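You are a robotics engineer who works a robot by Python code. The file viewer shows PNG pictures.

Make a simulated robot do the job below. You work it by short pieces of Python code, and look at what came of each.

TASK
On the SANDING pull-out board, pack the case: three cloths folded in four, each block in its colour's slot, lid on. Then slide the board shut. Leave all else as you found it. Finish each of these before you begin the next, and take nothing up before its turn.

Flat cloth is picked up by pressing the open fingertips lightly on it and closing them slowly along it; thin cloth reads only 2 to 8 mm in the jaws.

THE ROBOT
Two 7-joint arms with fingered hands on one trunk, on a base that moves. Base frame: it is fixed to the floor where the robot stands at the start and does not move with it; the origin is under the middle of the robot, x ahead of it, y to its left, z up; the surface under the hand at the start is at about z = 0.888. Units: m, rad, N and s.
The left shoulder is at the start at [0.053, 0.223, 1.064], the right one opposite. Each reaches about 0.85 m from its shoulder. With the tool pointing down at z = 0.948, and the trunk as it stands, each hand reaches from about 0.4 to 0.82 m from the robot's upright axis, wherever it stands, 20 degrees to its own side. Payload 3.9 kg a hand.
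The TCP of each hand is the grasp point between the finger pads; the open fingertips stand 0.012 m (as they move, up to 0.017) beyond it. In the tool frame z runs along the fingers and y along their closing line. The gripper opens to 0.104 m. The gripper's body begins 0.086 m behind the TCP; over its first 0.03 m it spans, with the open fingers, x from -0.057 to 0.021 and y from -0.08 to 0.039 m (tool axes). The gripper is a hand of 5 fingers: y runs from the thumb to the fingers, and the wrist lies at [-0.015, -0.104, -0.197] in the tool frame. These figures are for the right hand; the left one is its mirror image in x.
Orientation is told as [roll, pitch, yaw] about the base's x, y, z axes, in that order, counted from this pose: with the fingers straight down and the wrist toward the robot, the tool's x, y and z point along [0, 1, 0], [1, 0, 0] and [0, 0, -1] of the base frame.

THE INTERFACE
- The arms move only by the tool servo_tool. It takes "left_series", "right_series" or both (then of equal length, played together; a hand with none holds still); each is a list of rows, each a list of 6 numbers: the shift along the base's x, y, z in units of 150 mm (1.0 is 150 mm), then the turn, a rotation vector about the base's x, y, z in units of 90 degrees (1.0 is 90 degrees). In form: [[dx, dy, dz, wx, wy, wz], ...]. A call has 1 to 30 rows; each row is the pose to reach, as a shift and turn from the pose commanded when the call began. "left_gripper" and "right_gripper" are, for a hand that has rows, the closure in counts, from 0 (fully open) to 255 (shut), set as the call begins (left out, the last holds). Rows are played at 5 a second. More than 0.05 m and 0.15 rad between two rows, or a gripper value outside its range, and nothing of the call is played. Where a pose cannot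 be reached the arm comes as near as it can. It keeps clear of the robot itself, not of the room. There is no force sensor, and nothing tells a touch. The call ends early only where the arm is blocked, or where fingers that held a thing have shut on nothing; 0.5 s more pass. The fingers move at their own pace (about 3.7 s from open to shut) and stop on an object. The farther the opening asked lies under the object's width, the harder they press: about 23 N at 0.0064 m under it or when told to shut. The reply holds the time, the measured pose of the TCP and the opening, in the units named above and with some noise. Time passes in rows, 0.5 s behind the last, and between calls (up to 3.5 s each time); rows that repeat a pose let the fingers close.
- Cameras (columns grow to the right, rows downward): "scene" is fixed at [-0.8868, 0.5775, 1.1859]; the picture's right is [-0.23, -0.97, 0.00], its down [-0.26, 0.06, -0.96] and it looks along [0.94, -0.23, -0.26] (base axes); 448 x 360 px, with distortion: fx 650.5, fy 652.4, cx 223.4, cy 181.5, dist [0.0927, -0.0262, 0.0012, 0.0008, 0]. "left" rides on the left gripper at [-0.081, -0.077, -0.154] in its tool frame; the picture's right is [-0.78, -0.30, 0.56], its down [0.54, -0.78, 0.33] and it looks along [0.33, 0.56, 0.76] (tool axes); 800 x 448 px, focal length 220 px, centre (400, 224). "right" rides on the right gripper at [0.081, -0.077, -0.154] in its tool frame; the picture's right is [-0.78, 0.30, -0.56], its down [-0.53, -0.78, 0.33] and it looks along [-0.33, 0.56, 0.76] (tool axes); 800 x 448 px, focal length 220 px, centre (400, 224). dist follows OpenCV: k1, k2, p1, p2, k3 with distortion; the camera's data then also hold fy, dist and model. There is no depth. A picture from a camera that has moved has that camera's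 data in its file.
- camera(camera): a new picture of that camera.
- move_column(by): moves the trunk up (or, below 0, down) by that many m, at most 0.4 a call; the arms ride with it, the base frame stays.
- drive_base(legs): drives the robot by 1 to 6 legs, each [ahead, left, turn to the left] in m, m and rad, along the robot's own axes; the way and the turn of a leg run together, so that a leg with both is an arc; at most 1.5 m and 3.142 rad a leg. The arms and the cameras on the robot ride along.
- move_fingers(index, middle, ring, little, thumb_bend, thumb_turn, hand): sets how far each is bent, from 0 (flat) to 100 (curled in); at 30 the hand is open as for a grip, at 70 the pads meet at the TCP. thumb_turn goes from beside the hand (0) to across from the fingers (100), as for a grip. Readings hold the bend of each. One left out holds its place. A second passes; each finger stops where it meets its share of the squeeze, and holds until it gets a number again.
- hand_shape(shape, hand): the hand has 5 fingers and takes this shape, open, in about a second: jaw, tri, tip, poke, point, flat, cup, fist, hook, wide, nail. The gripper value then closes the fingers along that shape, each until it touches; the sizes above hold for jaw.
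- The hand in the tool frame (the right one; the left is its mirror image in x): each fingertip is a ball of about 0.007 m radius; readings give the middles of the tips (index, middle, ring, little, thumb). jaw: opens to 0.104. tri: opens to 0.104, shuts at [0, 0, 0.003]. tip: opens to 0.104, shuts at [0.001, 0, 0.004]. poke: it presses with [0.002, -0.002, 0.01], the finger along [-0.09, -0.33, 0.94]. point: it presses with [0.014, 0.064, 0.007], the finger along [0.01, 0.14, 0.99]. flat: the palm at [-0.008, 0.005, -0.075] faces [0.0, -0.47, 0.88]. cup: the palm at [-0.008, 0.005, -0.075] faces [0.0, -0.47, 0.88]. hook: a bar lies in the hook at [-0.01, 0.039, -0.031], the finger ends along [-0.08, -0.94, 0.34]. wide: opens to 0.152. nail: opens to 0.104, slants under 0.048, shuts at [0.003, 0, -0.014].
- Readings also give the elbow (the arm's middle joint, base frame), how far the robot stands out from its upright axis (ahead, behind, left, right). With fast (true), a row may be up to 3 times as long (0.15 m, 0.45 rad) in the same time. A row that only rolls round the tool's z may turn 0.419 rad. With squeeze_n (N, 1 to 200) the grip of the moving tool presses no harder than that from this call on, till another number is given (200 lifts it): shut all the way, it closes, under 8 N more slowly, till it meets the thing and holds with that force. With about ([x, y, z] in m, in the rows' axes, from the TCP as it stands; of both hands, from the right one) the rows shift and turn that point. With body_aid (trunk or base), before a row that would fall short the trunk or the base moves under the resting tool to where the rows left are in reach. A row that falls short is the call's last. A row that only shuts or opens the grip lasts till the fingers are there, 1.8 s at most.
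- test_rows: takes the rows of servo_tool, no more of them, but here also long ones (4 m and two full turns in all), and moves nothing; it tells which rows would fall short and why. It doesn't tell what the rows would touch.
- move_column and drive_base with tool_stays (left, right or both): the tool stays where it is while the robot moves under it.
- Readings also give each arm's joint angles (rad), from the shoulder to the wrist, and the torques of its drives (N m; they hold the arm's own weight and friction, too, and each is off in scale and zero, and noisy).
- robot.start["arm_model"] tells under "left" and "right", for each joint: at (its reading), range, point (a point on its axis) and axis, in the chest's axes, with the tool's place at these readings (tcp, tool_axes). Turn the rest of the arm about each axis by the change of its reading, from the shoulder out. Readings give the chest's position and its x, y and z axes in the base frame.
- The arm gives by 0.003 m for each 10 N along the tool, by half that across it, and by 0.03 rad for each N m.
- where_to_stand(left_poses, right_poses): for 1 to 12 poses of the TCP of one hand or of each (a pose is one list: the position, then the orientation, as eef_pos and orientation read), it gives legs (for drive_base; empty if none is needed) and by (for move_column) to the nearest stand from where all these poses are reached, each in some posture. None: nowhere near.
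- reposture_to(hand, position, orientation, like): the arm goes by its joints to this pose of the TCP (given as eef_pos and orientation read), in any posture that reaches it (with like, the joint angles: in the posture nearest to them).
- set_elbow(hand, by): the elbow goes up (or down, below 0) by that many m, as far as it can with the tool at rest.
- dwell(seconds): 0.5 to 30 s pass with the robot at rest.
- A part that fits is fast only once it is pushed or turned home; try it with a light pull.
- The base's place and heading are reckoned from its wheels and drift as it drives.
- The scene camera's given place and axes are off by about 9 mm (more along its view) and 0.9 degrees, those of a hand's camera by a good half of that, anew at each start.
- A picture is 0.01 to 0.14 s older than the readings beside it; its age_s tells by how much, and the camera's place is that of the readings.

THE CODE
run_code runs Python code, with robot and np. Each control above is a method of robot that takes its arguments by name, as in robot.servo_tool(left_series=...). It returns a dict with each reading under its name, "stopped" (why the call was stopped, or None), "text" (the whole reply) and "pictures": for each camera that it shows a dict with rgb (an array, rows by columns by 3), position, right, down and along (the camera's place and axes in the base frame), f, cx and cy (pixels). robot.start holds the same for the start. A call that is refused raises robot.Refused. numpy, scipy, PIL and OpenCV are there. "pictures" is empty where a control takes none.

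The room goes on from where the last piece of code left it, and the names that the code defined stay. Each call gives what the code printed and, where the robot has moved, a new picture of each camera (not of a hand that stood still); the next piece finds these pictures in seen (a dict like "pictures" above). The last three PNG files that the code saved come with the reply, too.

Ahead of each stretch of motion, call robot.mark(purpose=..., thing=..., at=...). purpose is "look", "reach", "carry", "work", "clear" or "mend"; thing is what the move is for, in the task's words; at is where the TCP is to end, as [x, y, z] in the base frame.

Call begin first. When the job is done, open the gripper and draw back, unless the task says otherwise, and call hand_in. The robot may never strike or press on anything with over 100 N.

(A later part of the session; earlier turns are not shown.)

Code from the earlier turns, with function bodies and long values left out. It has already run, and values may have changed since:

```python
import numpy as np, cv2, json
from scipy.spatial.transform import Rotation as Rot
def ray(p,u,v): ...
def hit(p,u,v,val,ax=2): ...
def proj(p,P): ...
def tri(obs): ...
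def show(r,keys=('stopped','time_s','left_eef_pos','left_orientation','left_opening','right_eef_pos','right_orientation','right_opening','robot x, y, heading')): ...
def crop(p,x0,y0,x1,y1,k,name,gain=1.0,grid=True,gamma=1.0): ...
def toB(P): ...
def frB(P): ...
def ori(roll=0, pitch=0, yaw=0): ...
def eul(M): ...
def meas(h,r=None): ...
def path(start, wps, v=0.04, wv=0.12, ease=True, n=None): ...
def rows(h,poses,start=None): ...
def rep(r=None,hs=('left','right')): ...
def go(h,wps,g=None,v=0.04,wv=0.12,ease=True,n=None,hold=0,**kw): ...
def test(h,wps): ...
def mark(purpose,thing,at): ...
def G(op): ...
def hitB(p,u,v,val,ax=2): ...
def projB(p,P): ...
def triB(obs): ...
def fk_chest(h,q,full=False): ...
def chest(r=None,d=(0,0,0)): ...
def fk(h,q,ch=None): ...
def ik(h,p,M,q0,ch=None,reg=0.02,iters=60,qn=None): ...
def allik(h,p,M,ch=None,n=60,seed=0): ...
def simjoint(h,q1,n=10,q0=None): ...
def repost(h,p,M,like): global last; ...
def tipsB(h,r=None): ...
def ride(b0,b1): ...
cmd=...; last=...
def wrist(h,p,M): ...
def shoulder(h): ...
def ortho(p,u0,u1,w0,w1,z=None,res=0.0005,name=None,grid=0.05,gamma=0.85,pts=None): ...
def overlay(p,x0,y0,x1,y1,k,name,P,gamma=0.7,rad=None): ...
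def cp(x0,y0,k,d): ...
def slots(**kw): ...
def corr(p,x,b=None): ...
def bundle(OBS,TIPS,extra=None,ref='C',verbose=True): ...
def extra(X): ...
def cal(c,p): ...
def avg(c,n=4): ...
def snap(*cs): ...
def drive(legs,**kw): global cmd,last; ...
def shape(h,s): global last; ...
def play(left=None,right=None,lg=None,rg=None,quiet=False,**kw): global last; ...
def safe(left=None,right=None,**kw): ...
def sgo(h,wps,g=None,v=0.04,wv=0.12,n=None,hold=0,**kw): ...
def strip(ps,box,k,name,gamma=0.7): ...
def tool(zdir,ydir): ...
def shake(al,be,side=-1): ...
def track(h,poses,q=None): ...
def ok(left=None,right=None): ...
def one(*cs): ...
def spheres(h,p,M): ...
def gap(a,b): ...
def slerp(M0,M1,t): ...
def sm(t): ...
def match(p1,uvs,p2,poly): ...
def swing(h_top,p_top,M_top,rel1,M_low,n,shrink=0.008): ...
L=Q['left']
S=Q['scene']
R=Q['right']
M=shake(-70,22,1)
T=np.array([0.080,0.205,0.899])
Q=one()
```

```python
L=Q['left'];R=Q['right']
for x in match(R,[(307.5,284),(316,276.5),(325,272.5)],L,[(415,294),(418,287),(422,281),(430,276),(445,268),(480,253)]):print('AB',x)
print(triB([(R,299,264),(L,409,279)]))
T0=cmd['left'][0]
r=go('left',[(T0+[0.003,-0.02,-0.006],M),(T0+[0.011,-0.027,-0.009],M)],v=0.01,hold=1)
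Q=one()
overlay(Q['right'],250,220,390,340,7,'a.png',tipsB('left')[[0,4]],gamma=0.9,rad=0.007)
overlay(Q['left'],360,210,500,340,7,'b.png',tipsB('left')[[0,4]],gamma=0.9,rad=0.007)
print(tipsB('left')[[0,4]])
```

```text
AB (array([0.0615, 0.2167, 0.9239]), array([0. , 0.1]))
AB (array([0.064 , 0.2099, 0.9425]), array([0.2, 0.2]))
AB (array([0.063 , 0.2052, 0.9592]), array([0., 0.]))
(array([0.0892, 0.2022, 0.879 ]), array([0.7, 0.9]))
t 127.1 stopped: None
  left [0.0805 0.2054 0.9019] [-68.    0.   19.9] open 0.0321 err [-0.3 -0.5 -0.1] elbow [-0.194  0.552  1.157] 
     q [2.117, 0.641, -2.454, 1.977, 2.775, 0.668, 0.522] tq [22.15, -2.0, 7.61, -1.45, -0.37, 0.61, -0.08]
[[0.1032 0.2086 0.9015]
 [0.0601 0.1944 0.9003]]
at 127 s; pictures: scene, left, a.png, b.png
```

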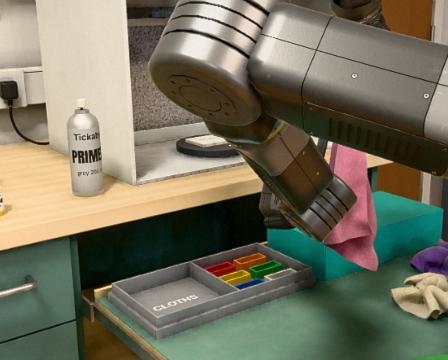

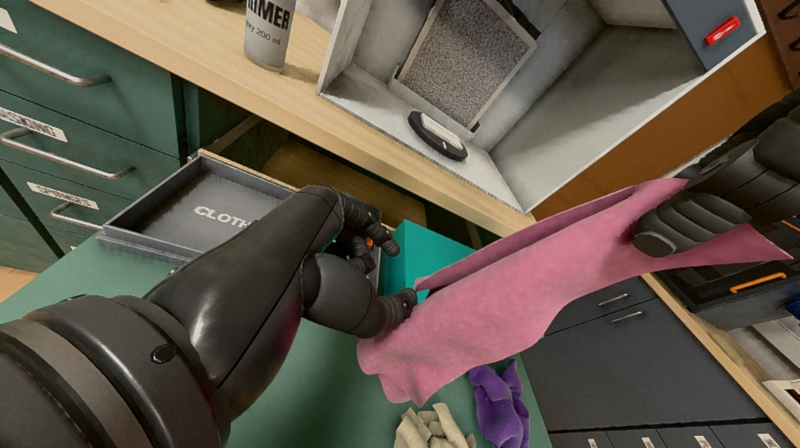

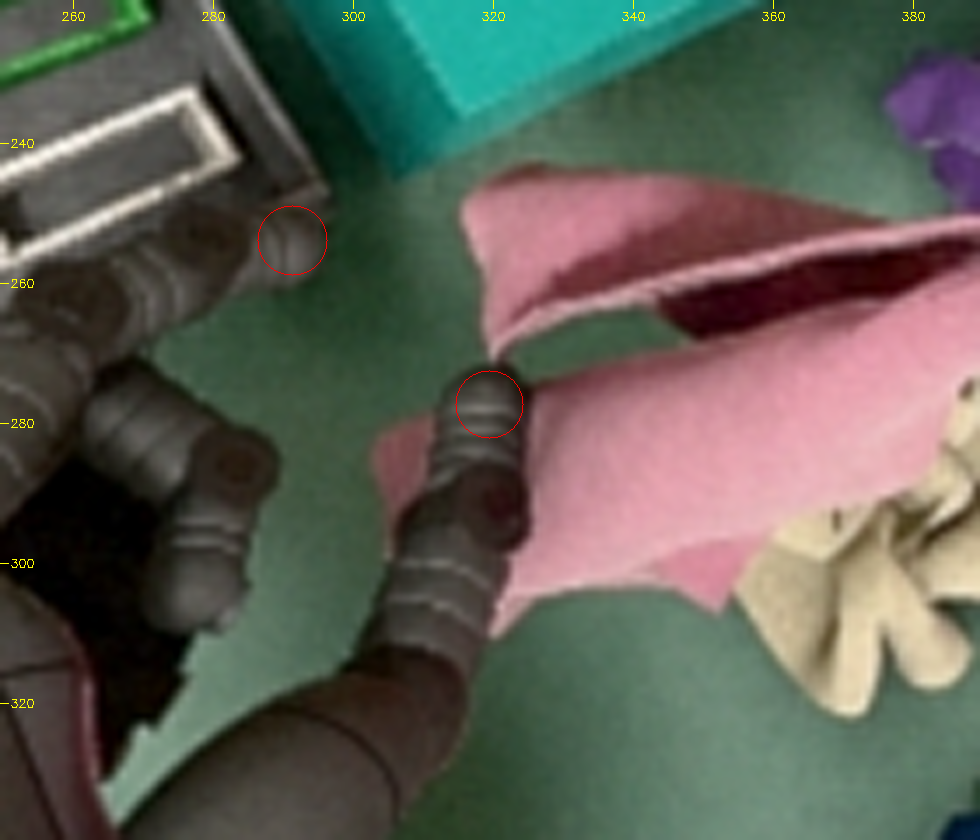

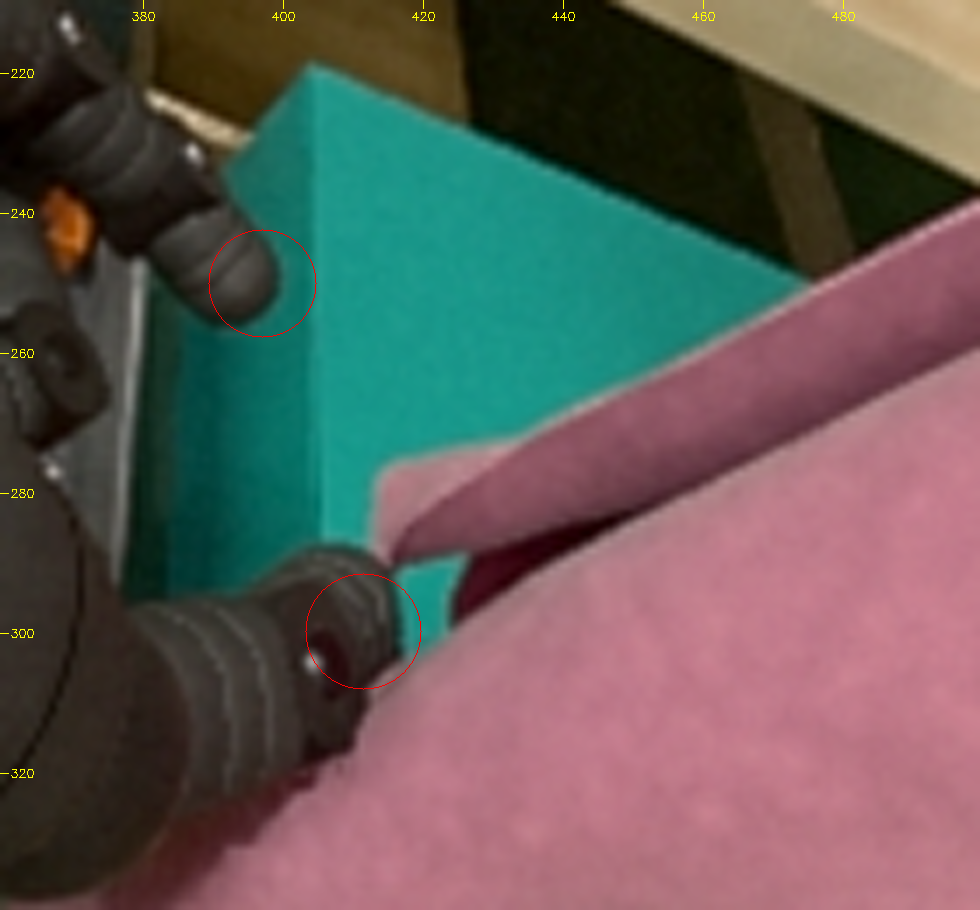

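```python
L=Q['left'];R=Q['right']
for x in match(R,[(320,271),(323,267),(328,264),(340,261)],L,[(413,291),(415.5,289),(419,284),(426,279),(440,272),(470,256)]):print('AB',x)
for x in match(R,[(316,249),(319,260)],L,[(413,288),(412.5,280),(415,276)]):print('AD',x)
for z in (0.90,0.915,0.93,0.945):
    print(z,[hitB(R,*uv,z).round(3) for uv in [(326,274),(335,272),(345,270)]])
```

```text
AB (array([0.0667, 0.1955, 0.9186]), array([0., 0.]))
AB (array([0.0689, 0.1918, 0.924 ]), array([0. , 0.1]))
AB (array([0.0689, 0.1891, 0.9363]), array([0.2, 0.3]))
AB (array([0.0657, 0.1861, 0.9604]), array([1.1, 1.9]))
AD (array([0.0972, 0.1658, 0.8621]), array([0.1, 0.1]))
AD (array([0.0807, 0.18  , 0.8853]), array([1.4, 2. ]))
0.9 [array([0.059, 0.185, 0.9  ]), array([0.055, 0.174, 0.9  ]), array([0.049, 0.16 , 0.9  ])]
0.915 [array([0.06 , 0.19 , 0.915]), array([0.055, 0.179, 0.915]), array([0.05 , 0.167, 0.915])]
0.93 [array([0.06 , 0.195, 0.93 ]), array([0.056, 0.185, 0.93 ]), array([0.052, 0.173, 0.93 ])]
0.945 [array([0.061, 0.2  , 0.945]), array([0.057, 0.19 , 0.945]), array([0.053, 0.179, 0.945])]
at 127 s; pictures: none, as the robot has not moved
```

```python
th_t=np.array(last['left_fingertips'][4])
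def about(pt,M,loc): return (np.array(pt)-M@loc,M)
M2=shake(-108,22,1)
wps=[about([0.055,0.196,0.918],shake(-82,22,1),th_t),about([0.055,0.193,0.921],shake(-95,22,1),th_t),about([0.06,0.186,0.918],M2,th_t)]
r=sgo('left',wps,v=0.01,wv=0.11,hold=2)
Q=one()
overlay(Q['right'],250,220,390,340,7,'a.png',tipsB('left')[[0,4]],gamma=0.9,rad=0.007)
overlay(Q['left'],360,210,500,340,7,'b.png',tipsB('left')[[0,4]],gamma=0.9,rad=0.007)
print(tipsB('left')[[0,4]])
```

```text
t 130.7 stopped: None
  left [0.0826 0.1825 0.9191] [-68.1   0.1 -17.9] open 0.0321 err [-0.3  0.4 -0.5] elbow [-0.206  0.572  0.987] 
     q [1.386, 0.733, -1.319, 1.457, 2.321, -0.581, 0.255] tq [25.6, 1.27, 9.16, 2.7, 0.43, 0.45, -0.02]
[[0.1024 0.1711 0.9187]
 [0.0596 0.1863 0.9176]]
at 131 s; pictures: scene, left, a.png, b.png
```

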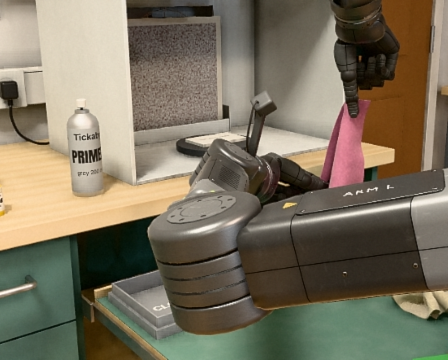

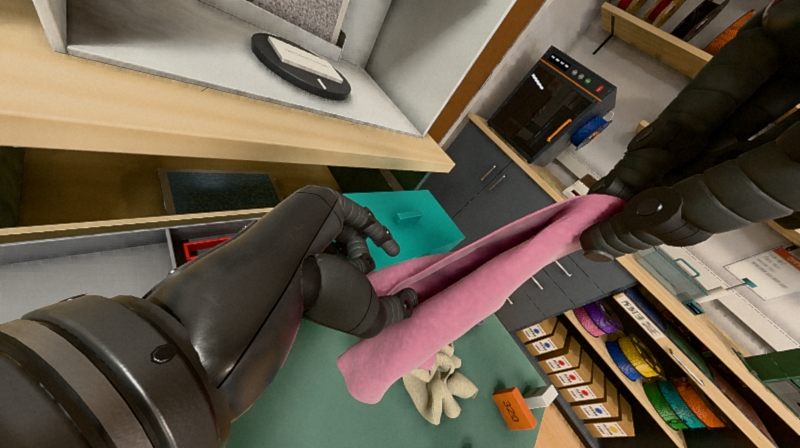

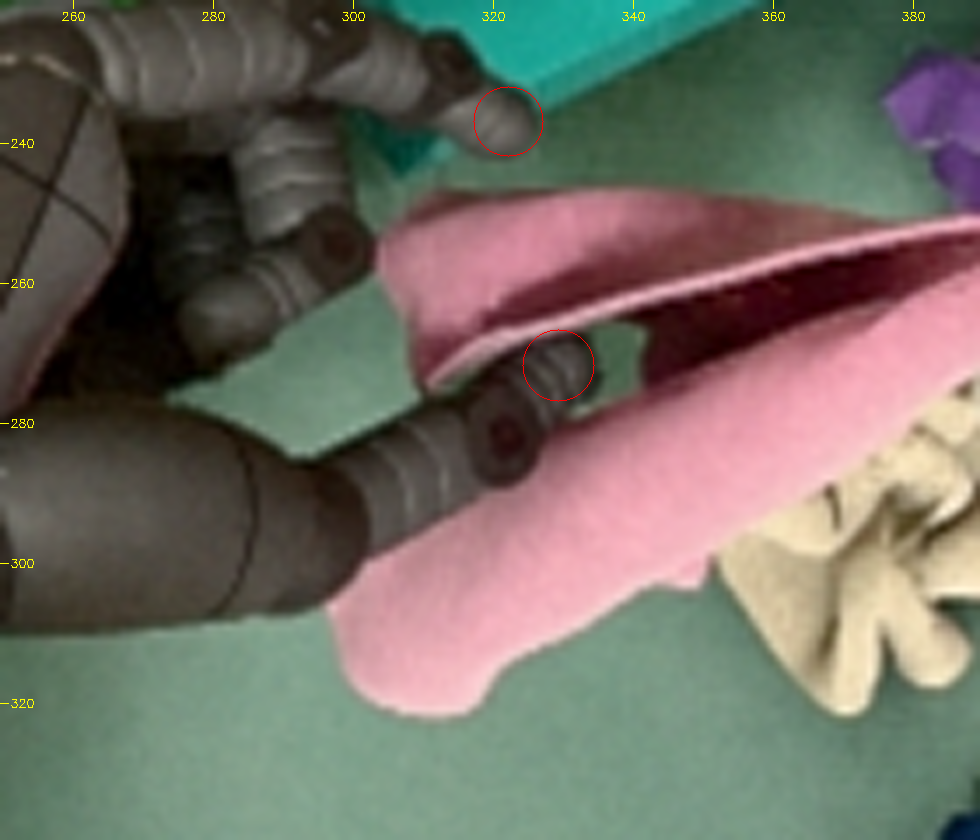

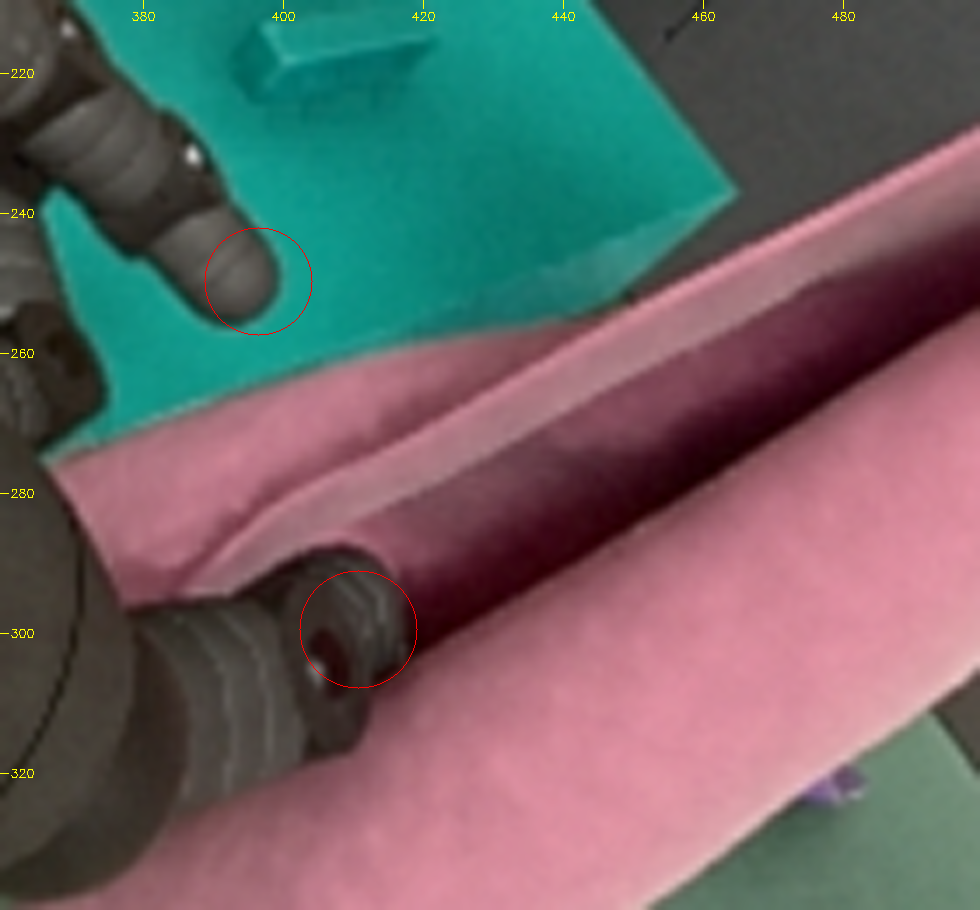

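```python
r=go('left',[([0.081,0.184,0.904],M2)],v=0.008)
r=go('left',[([0.074,0.187,0.904],M2)],n=3,g=255,squeeze_n=12,hold=2)
Q=one()
overlay(Q['right'],250,220,390,340,7,'a.png',tipsB('left')[[0,4]],gamma=0.9,rad=0.007)
overlay(Q['left'],360,210,500,340,7,'b.png',tipsB('left')[[0,4]],gamma=0.9,rad=0.007)
print(tipsB('left')[[0,4]],r['left_fingertips'])
```

```text
t 133.9 stopped: None
  left [0.0806 0.1837 0.9038] [-68.1   0.1 -17.9] open 0.0321 err [-0.4 -0.3 -0.2] elbow [-0.208  0.571  0.978] 
     q [1.347, 0.733, -1.304, 1.454, 2.321, -0.576, 0.223] tq [24.54, 1.43, 9.28, 3.01, 0.41, 0.42, -0.03]
t 135.4 stopped: None
  left [0.0736 0.1867 0.9033] [-68.    0.1 -17.9] open 0.0022 err [-0.4 -0.3 -0.7] elbow [-0.213  0.577  0.978] 
     q [1.34, 0.756, -1.306, 1.489, 2.316, -0.564, 0.232] tq [23.74, 0.77, 9.46, 2.45, 0.49, 0.36, -0.11]
[[0.0806 0.181  0.903 ]
 [0.066  0.1866 0.9017]] [[-0.001, 0.0084, 0.0031], [0.0086, -0.0037, -0.0469], [0.0252, -0.0064, -0.0543], [0.0361, -0.008, -0.0624], [0.0006, -0.0072, 0.0028]]
at 136 s; pictures: scene, left, a.png, b.png
```

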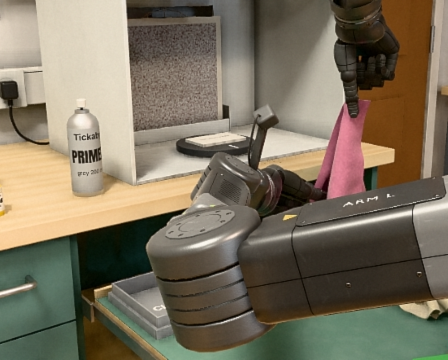

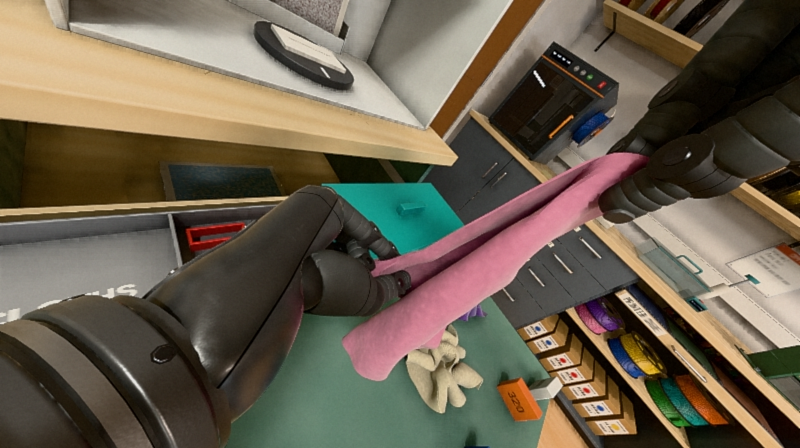

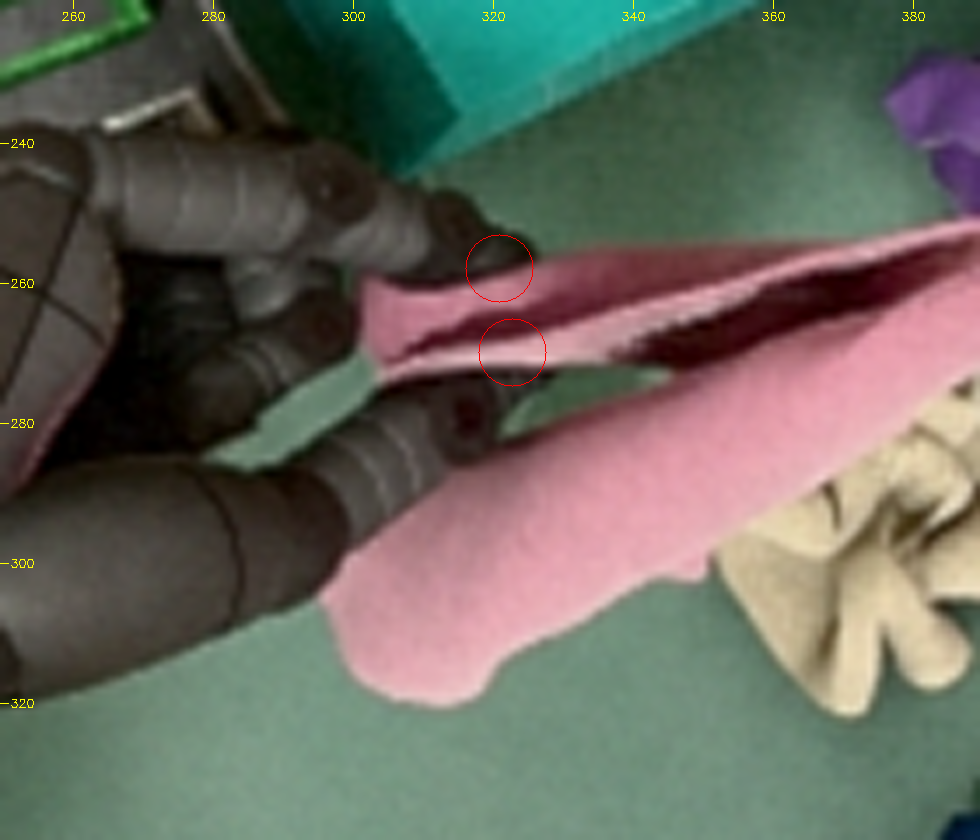

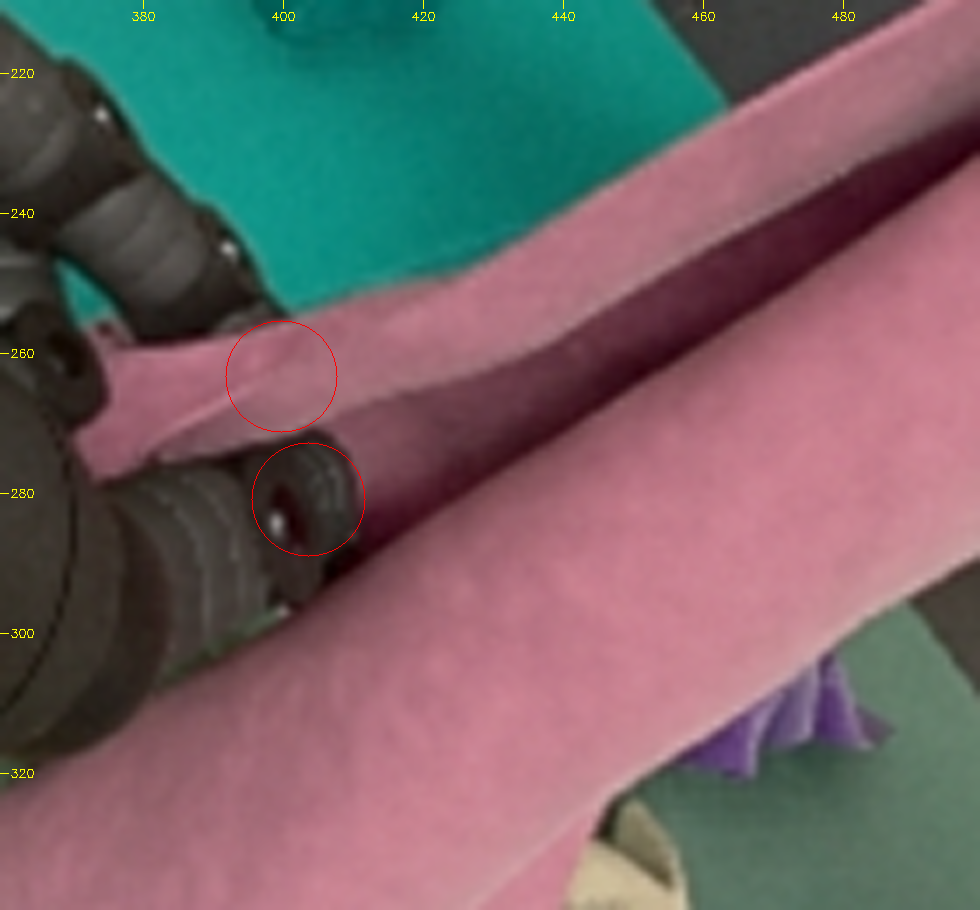

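```python
d=swing('right',[-0.05,0.225,0.935],ori(0,0,33),[0,0.146,0],ori(0,0,-33),20,shrink=0.004)
# the right hand turns early, out of the left hand's way
(p0,M0)=cmd['right']
d['right']=[(p,slerp(M0,ori(0,0,33),sm((i+1)/17))) for i,(p,M) in enumerate(d['right'])]
print([round(gap(a,b),3) for a,b in zip(d['left'],d['right'])])
assert min(gap(a,b) for a,b in zip(d['left'],d['right']))>0.015
mark('work','pink cloth',d['left'][-1][0])
r=safe(**d)
```

```text
[0.088, 0.087, 0.087, 0.086, 0.078, 0.071, 0.065, 0.059, 0.055, 0.052, 0.051, 0.051, 0.051, 0.052, 0.052, 0.052, 0.051, 0.045, 0.041, 0.038]
t 140.2 stopped: None
  left [-0.0509  0.3702  0.9347] [ -0.1   0.1 -33. ] open 0.0 err [-0.9 -0.8 -0.3] elbow [-0.322  0.669  1.09 ] 
     q [1.925, 1.23, -1.555, 2.161, 1.497, -1.108, 0.412] tq [14.78, -2.12, 8.44, -1.73, -0.13, 0.46, -0.09]
  right [-0.0495  0.2255  0.9347] [-0.1  0.  32.8] open 0.0 err [ 0.5  0.5 -0.3] elbow [-0.144 -0.147  1.157] 
     q [2.019, 0.267, -1.658, 1.89, 1.25, -1.171, 1.171] tq [11.32, 0.68, 4.34, -1.72, -0.66, 0.23, -0.25]
at 140 s; pictures: scene, right, left
```

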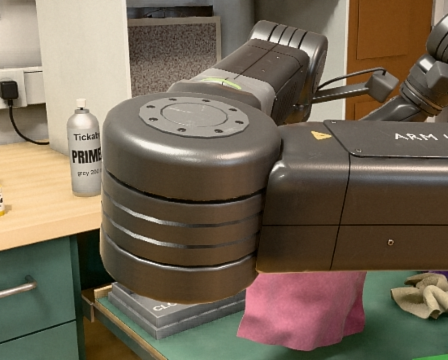

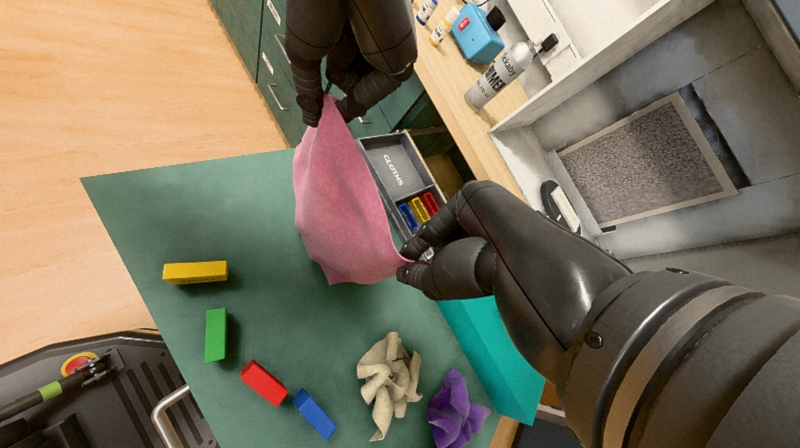

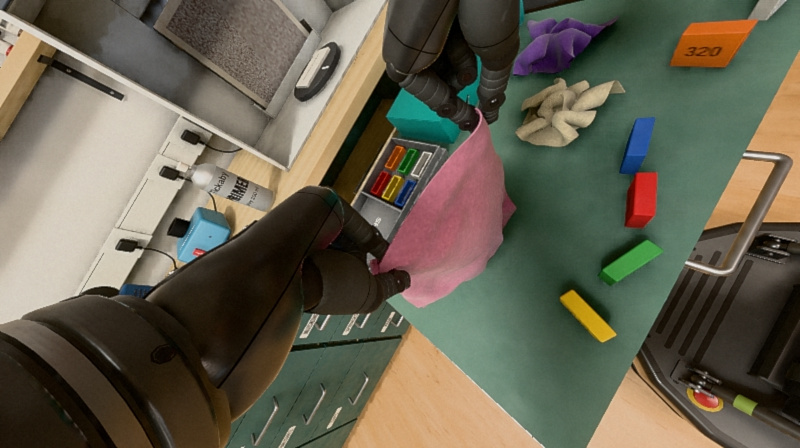

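```python
Q=one()
crop(Q['right'],270,80,450,300,5,'a.png')
crop(Q['left'],350,90,540,320,5,'b.png')
crop(Q['scene'],220,250,390,360,7,'c.png')
```

```text
at 141 s; pictures: a.png, b.png, c.png
```

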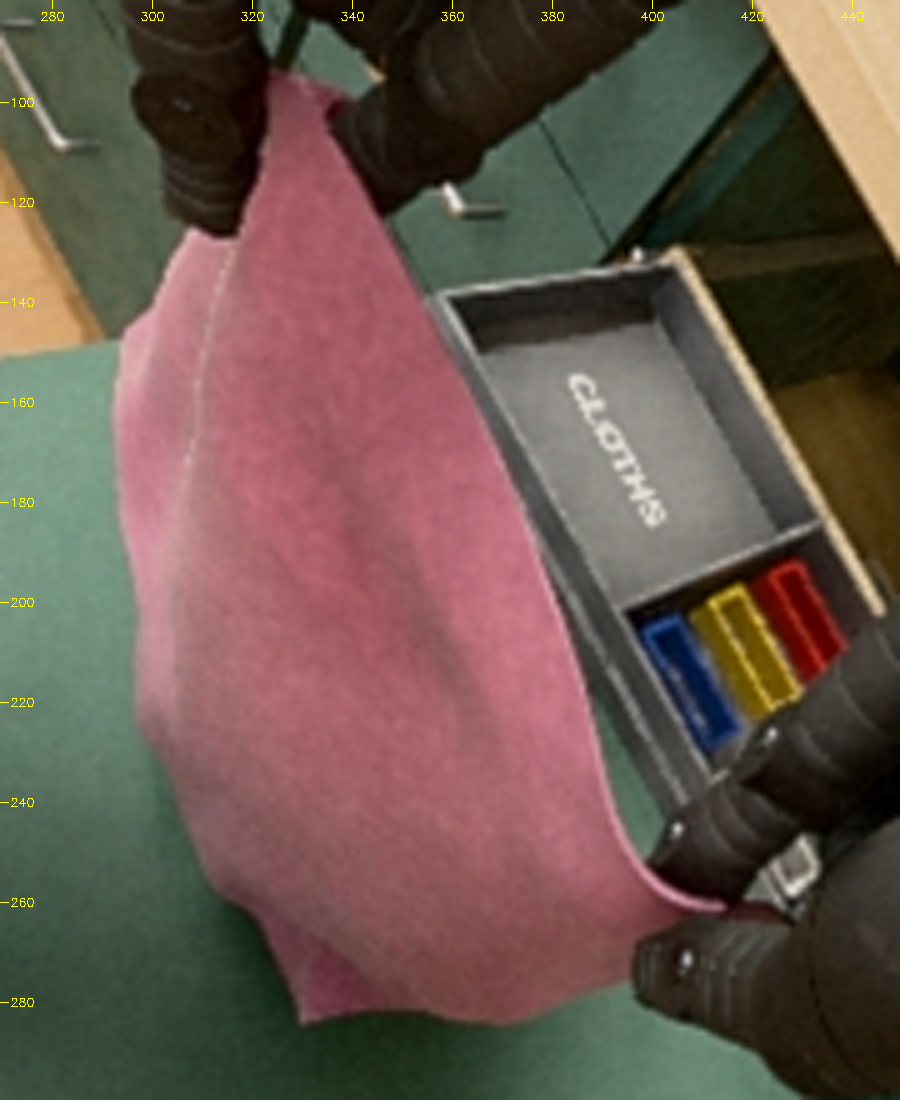

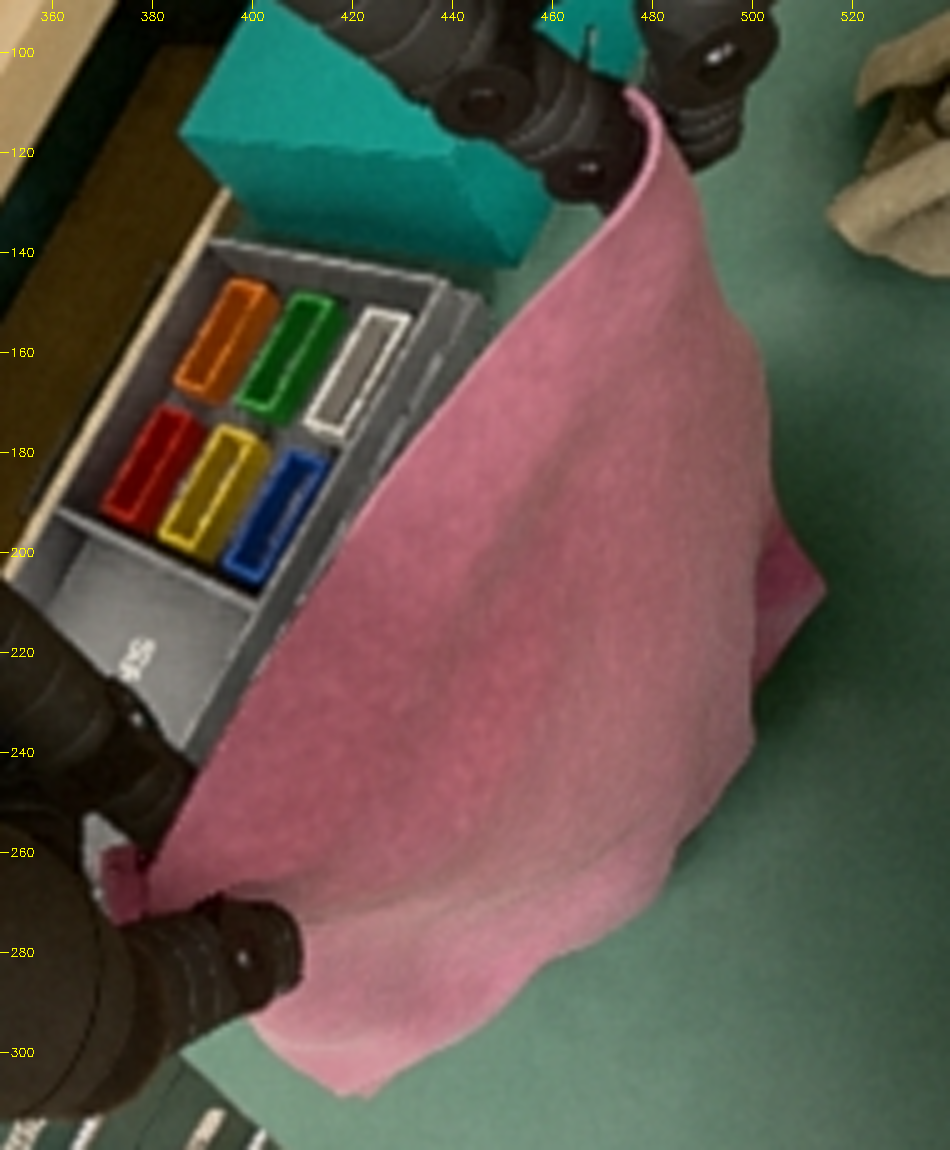

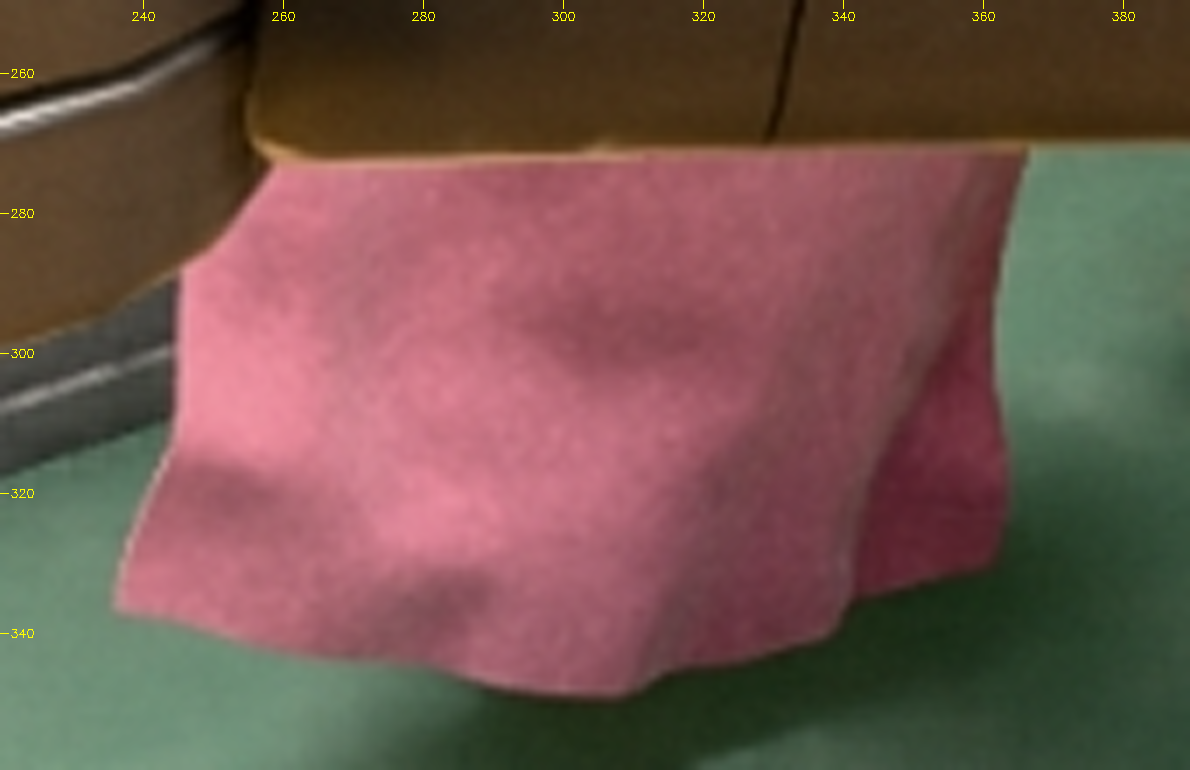

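```python
L=Q['left'];S=Q['scene'];R=Q['right']
print('C',triB([(R,330,284.5),(L,514.5,207.5),(S,361.5,330)]),'D',triB([(L,419,308.5),(S,235.5,336.5)]))
m=match(R,[(412,261),(400,255),(391,238),(383,207),(370,170),(352,132),(337,105)],L,[(475,108),(480,116),(478,128),(464,141),(440,168),(420,194),(400,225),(380,262)])
for x in m:print(x)
for x in match(L,[(499,238),(485,260),(478,272),(457,283),(440,298)],S,[(361.5,330),(341,335),(338,340),(313,346),(308,349),(278,344),(260,343),(235.5,336.5)]):print('bot',x)
```

```text
C (array([-0.05  ,  0.2291,  0.7485]), array([1.5, 2. , 0.7])) D (array([-0.0163,  0.422 ,  0.7874]), array([2.4, 2.7]))
(array([-0.0491,  0.2253,  0.9482]), array([0., 0.]))
(array([-0.0574,  0.235 ,  0.9489]), array([0., 0.]))
(array([-0.0601,  0.2505,  0.9531]), array([0., 0.]))
(array([-0.0892,  0.268 ,  0.9994]), array([0.1, 0.1]))
(array([0.0055, 0.331 , 0.8945]), array([0., 0.]))
(array([-0.0557,  0.3336,  0.9685]), array([0.6, 0.6]))
(array([-0.0798,  0.3333,  0.9967]), array([0., 0.]))
bot (array([-0.0507,  0.2774,  0.7476]), array([0.1, 0.2]))
bot (array([-0.0504,  0.3161,  0.7528]), array([0.1, 0.2]))
bot (array([-0.0512,  0.3363,  0.7562]), array([0.3, 0.4]))
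bot (array([-0.0352,  0.3656,  0.7647]), array([0.1, 0.2]))
bot (array([-0.0275,  0.3965,  0.7746]), array([0.2, 0.2]))
at 141 s; pictures: none, as the robot has not moved
```

```python
def both(wl,wr,v=0.02,wv=0.12,hold=0,**kw):
    a=path(cmd['left'],wl,v,wv);b=path(cmd['right'],wr,v,wv);n=max(len(a),len(b))
    a=path(cmd['left'],wl,v,wv,n=n);b=path(cmd['right'],wr,v,wv,n=n)
    g=min(gap(x,y) for x,y in zip(a,b));assert g>0.01,g
    return safe(left=a+[a[-1]]*hold,right=b+[b[-1]]*hold,**kw)
Ml=ori(0,0,-30);Mr=ori(0,0,30)
# right-hand track (u,z); the left is held 2.4 cm lower, which becomes 2.4 cm nearer as the cloth lies down
tr=[(-0.105,0.928),(-0.085,0.912),(-0.045,0.892),(0.0,0.857),(0.04,0.822)]
dl=[(0,-0.026),(0,-0.026),(-0.004,-0.023),(-0.008,-0.02),(-0.011,-0.016)]
mark('work','pink cloth',[0.04,0.225,0.822])
r=both([([u+a,0.372,z+b],Ml) for (u,z),(a,b) in zip(tr,dl)],[([u,0.225,z],Mr) for u,z in tr],v=0.016)
Q=one()
ortho(Q['left'],-0.17,0.14,0.12,0.48,z=0.734,res=0.0005,name='a.png')
ortho(Q['right'],-0.17,0.14,0.12,0.48,z=0.734,res=0.0005,name='b.png')
```

```text
t 144.2 stopped: None
  left [0.0283 0.3713 0.8054] [  0.1   0.  -30.1] open 0.0 err [-0.7 -0.7 -0.6] elbow [-0.272  0.643  1.052] 
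     q [1.651, 1.059, -1.682, 1.883, 1.225, -0.813, 0.428] tq [19.05, 0.49, 9.13, 0.93, -0.27, 0.51, 0.04]
  right [0.0403 0.2249 0.8218] [ 0.   0.1 30.2] open 0.0 err [ 0.3 -0.1 -0.2] elbow [-0.128 -0.126  1.084] 
     q [1.785, 0.201, -1.798, 1.574, 1.068, -0.967, 1.063] tq [13.04, -0.13, 4.62, -0.28, -0.68, 0.29, -0.12]
at 144 s; pictures: scene, right, left, a.png, b.png
```

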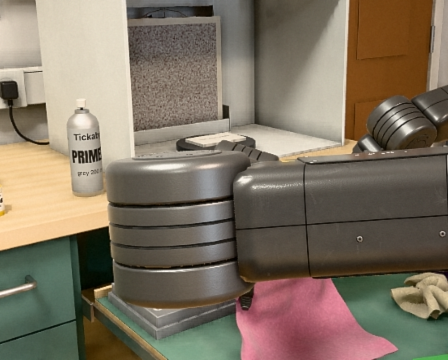

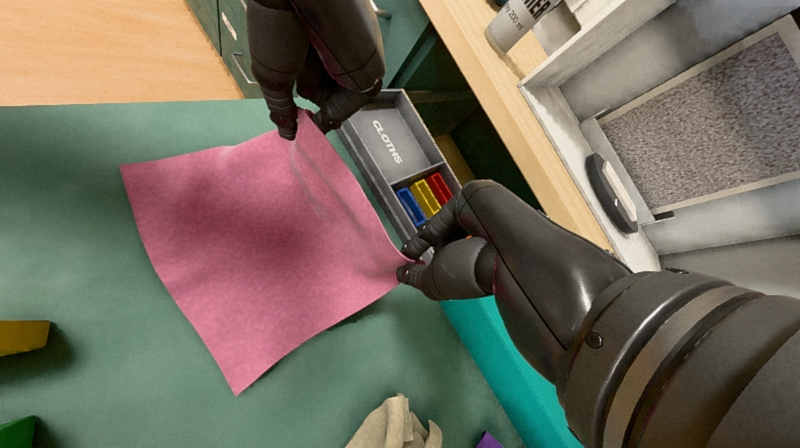

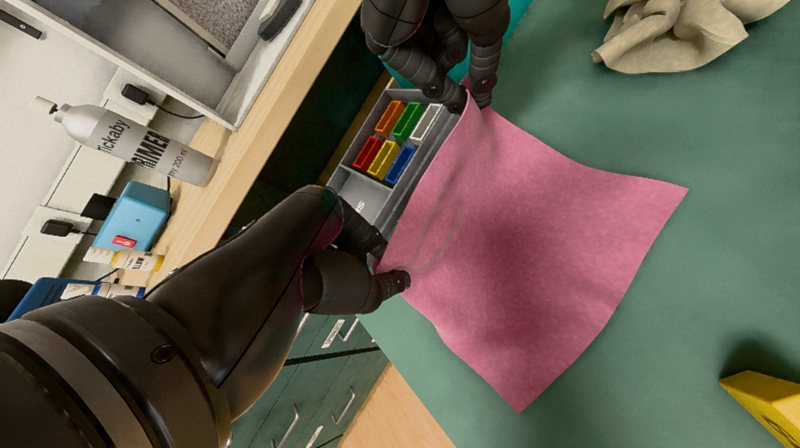

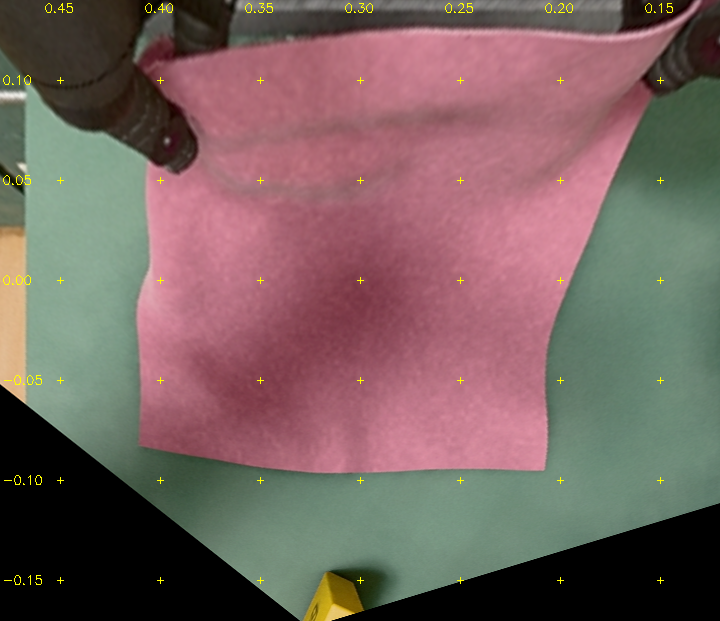

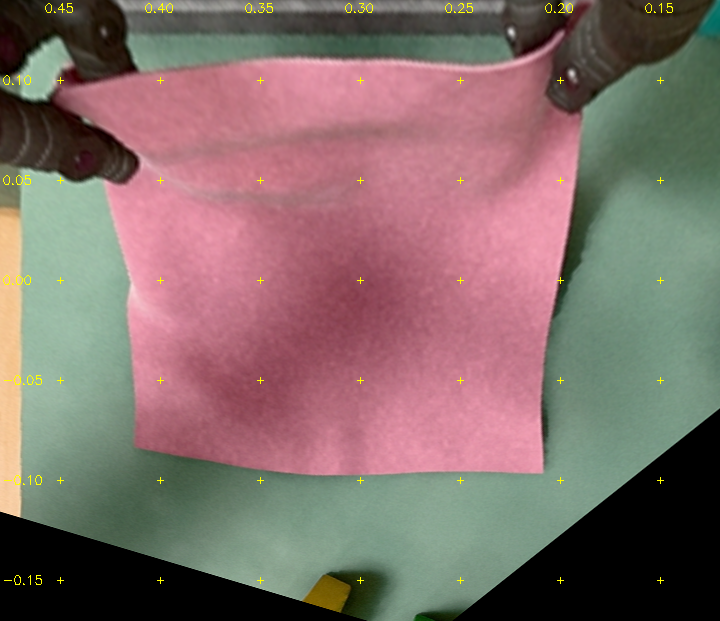

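```python
mark('work','pink cloth',[-0.064,0.225,0.757])
trR=[(0.02,0.820),(-0.015,0.808),(-0.045,0.783),(-0.063,0.757)];trL=[(0.018,0.804),(-0.006,0.795),(-0.027,0.775),(-0.038,0.757)]
pt=[0,-4,-9,-13]
r=both([([u,0.374,z],Rot.from_euler('y',p,degrees=True).as_matrix()@Ml) for (u,z),p in zip(trL,pt)],[([u,0.226,z],Rot.from_euler('y',p,degrees=True).as_matrix()@Mr) for (u,z),p in zip(trR,pt)],v=0.014)
Q=one()
ortho(Q['left'],-0.17,0.10,0.15,0.48,z=0.734,res=0.0004,name='a.png',grid=0.025)
ortho(Q['right'],-0.17,0.10,0.15,0.48,z=0.734,res=0.0004,name='b.png',grid=0.025)
```

```text
t 146.8 stopped: None
  left [-0.0385  0.3729  0.7567] [  6.5 -11.3 -30.6] open 0.0 err [-0.5 -1.1 -0.3] elbow [-0.335  0.672  1.022] 
     q [1.361, 1.25, -1.667, 2.199, 0.471, -0.679, 0.892] tq [15.12, 2.55, 7.9, 2.15, -0.36, 0.25, -0.08]
  right [-0.063   0.2263  0.7571] [ -6.6 -11.   30.6] open 0.0 err [0.  0.3 0.1] elbow [-0.128 -0.117  1.037] 
     q [1.651, 0.171, -1.962, 1.981, 0.443, -1.258, 1.6] tq [11.56, -0.47, 3.96, 1.33, -0.67, -0.42, -0.25]
at 147 s; pictures: scene, right, left, a.png, b.png
```

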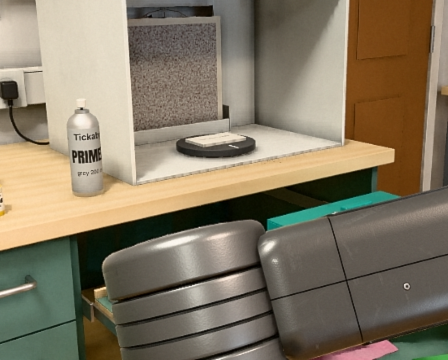

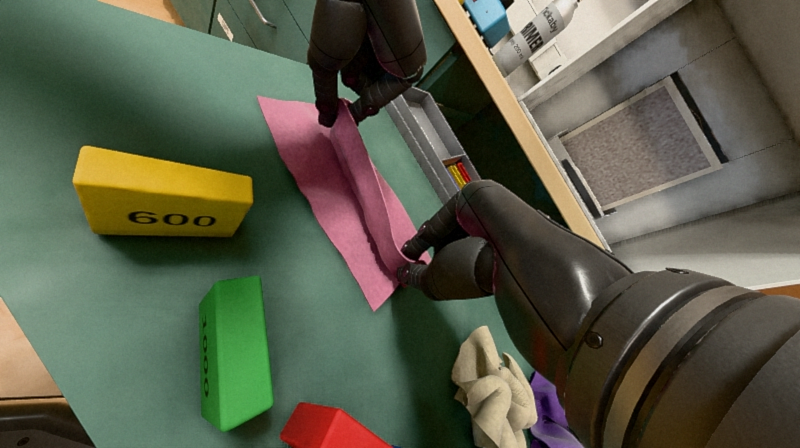

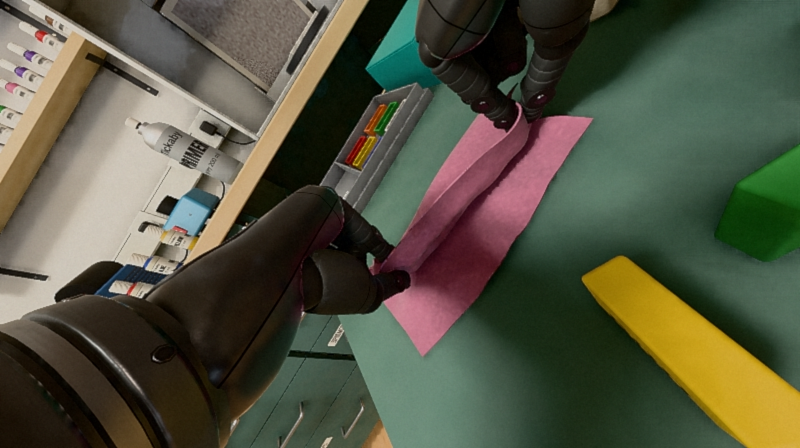

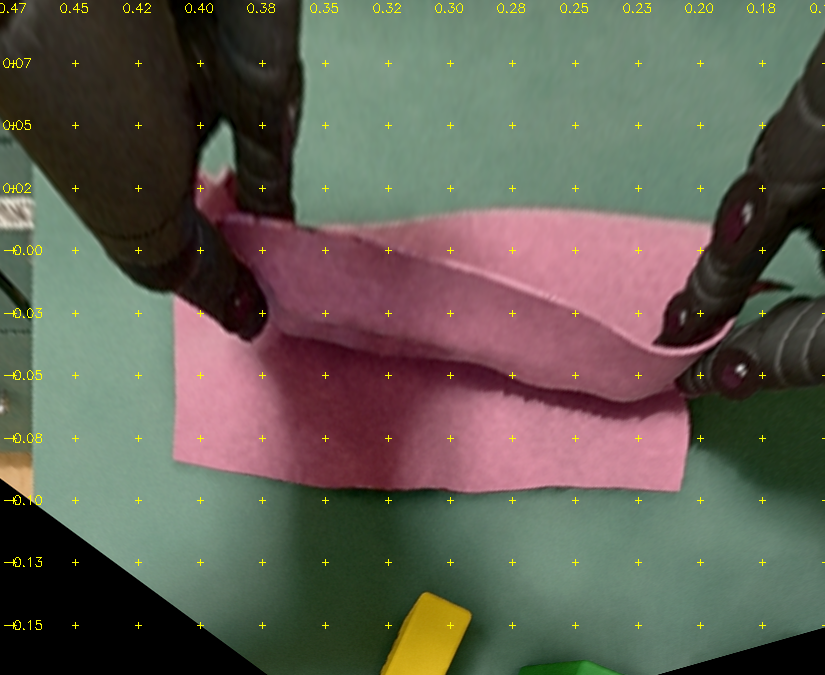

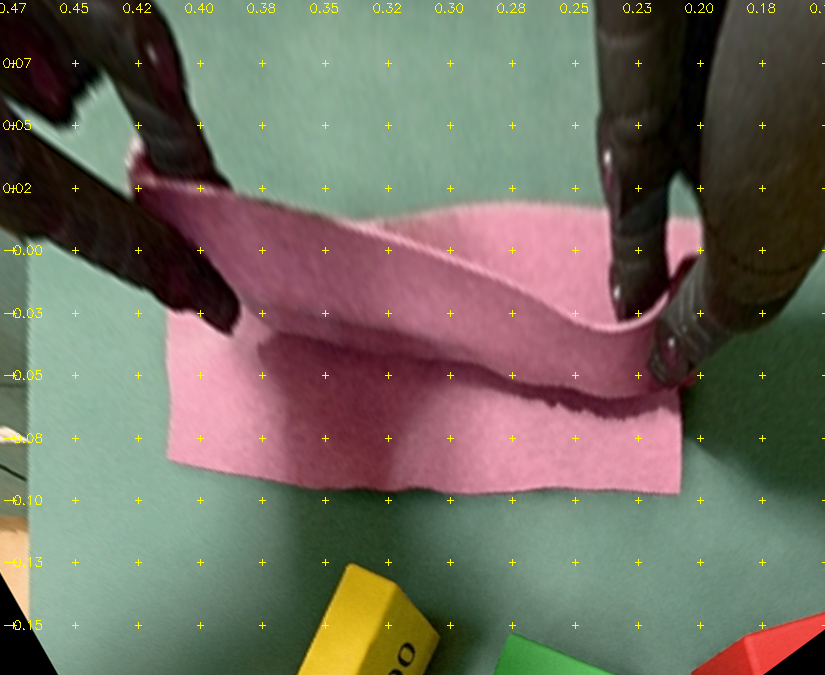

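```python
mark('clear','pink cloth',[-0.06,0.17,0.83])
(pl0,Ml0),(pr0,Mr0)=cmd['left'],cmd['right']
r=both([([-0.04,0.375,0.750],Ml0)],[([-0.064,0.226,0.751],Mr0)],v=0.006)
r=play(left=[cmd['left']]*2,right=[cmd['right']]*2,lg=G(0.03),rg=G(0.03))
r=both([([-0.06,0.378,0.753],Ml0),([-0.08,0.382,0.76],Ml),([-0.085,0.39,0.78],Ml),([-0.06,0.41,0.83],Ml)],[([-0.078,0.224,0.754],Mr0),([-0.092,0.22,0.762],Mr),([-0.095,0.21,0.78],Mr),([-0.06,0.19,0.83],Mr)],v=0.016,wv=0.1)
Q=one()
ortho(Q['left'],-0.17,0.10,0.15,0.48,z=0.734,res=0.0004,name='a.png',grid=0.05)
ortho(Q['right'],-0.17,0.10,0.15,0.48,z=0.734,res=0.0004,name='b.png',grid=0.05)
```

```text
t 147.7 stopped: None
  left [-0.0404  0.3742  0.7493] [  6.5 -11.3 -30.6] open 0.0 err [-0.4 -0.8 -0.7] elbow [-0.335  0.672  1.019] 
     q [1.339, 1.248, -1.669, 2.192, 0.442, -0.668, 0.906] tq [13.98, 2.45, 8.0, 2.15, -0.46, 0.2, 0.0]
  right [-0.0639  0.2263  0.7511] [ -6.6 -10.9  30.6] open 0.0 err [0.1 0.3 0.1] elbow [-0.128 -0.117  1.032] 
     q [1.639, 0.169, -1.969, 1.974, 0.429, -1.257, 1.604] tq [11.44, 0.23, 4.11, 1.52, -0.78, -0.28, -0.14]
t 149.3 stopped: None
  left [-0.0403  0.3742  0.7495] [  6.5 -11.3 -30.6] open 0.0294 err [-0.3 -0.8 -0.5] elbow [-0.335  0.672  1.019] 
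     q [1.339, 1.248, -1.669, 2.192, 0.443, -0.668, 0.906] tq [14.11, 2.47, 7.88, 2.91, -0.4, 0.33, -0.01]
  right [-0.0638  0.226   0.7512] [ -6.7 -10.9  30.6] open 0.0311 err [0.2 0.  0.2] elbow [-0.128 -0.117  1.032] 
     q [1.639, 0.169, -1.969, 1.976, 0.429, -1.257, 1.604] tq [11.62, -0.39, 4.11, 1.39, -0.92, -0.2, -0.17]
t 151.7 stopped: None
  left [-0.061   0.4093  0.8296] [ -0.1   0.2 -29.8] open 0.0292 err [-1.  -0.7 -0.4] elbow [-0.36   0.683  1.06 ] 
     q [1.662, 1.36, -1.642, 2.19, 1.237, -0.873, 0.421] tq [14.4, -0.05, 8.74, 0.39, -0.07, 0.42, -0.09]
  right [-0.0596  0.1901  0.8301] [-0.   0.2 30. ] open 0.0311 err [0.4 0.1 0.1] elbow [-0.138 -0.171  1.097] 
     q [1.831, 0.342, -1.81, 2.016, 0.937, -1.127, 1.351] tq [11.54, 0.3, 4.86, -0.27, -0.7, 0.11, -0.18]
at 152 s; pictures: scene, right, left, a.png, b.png
```

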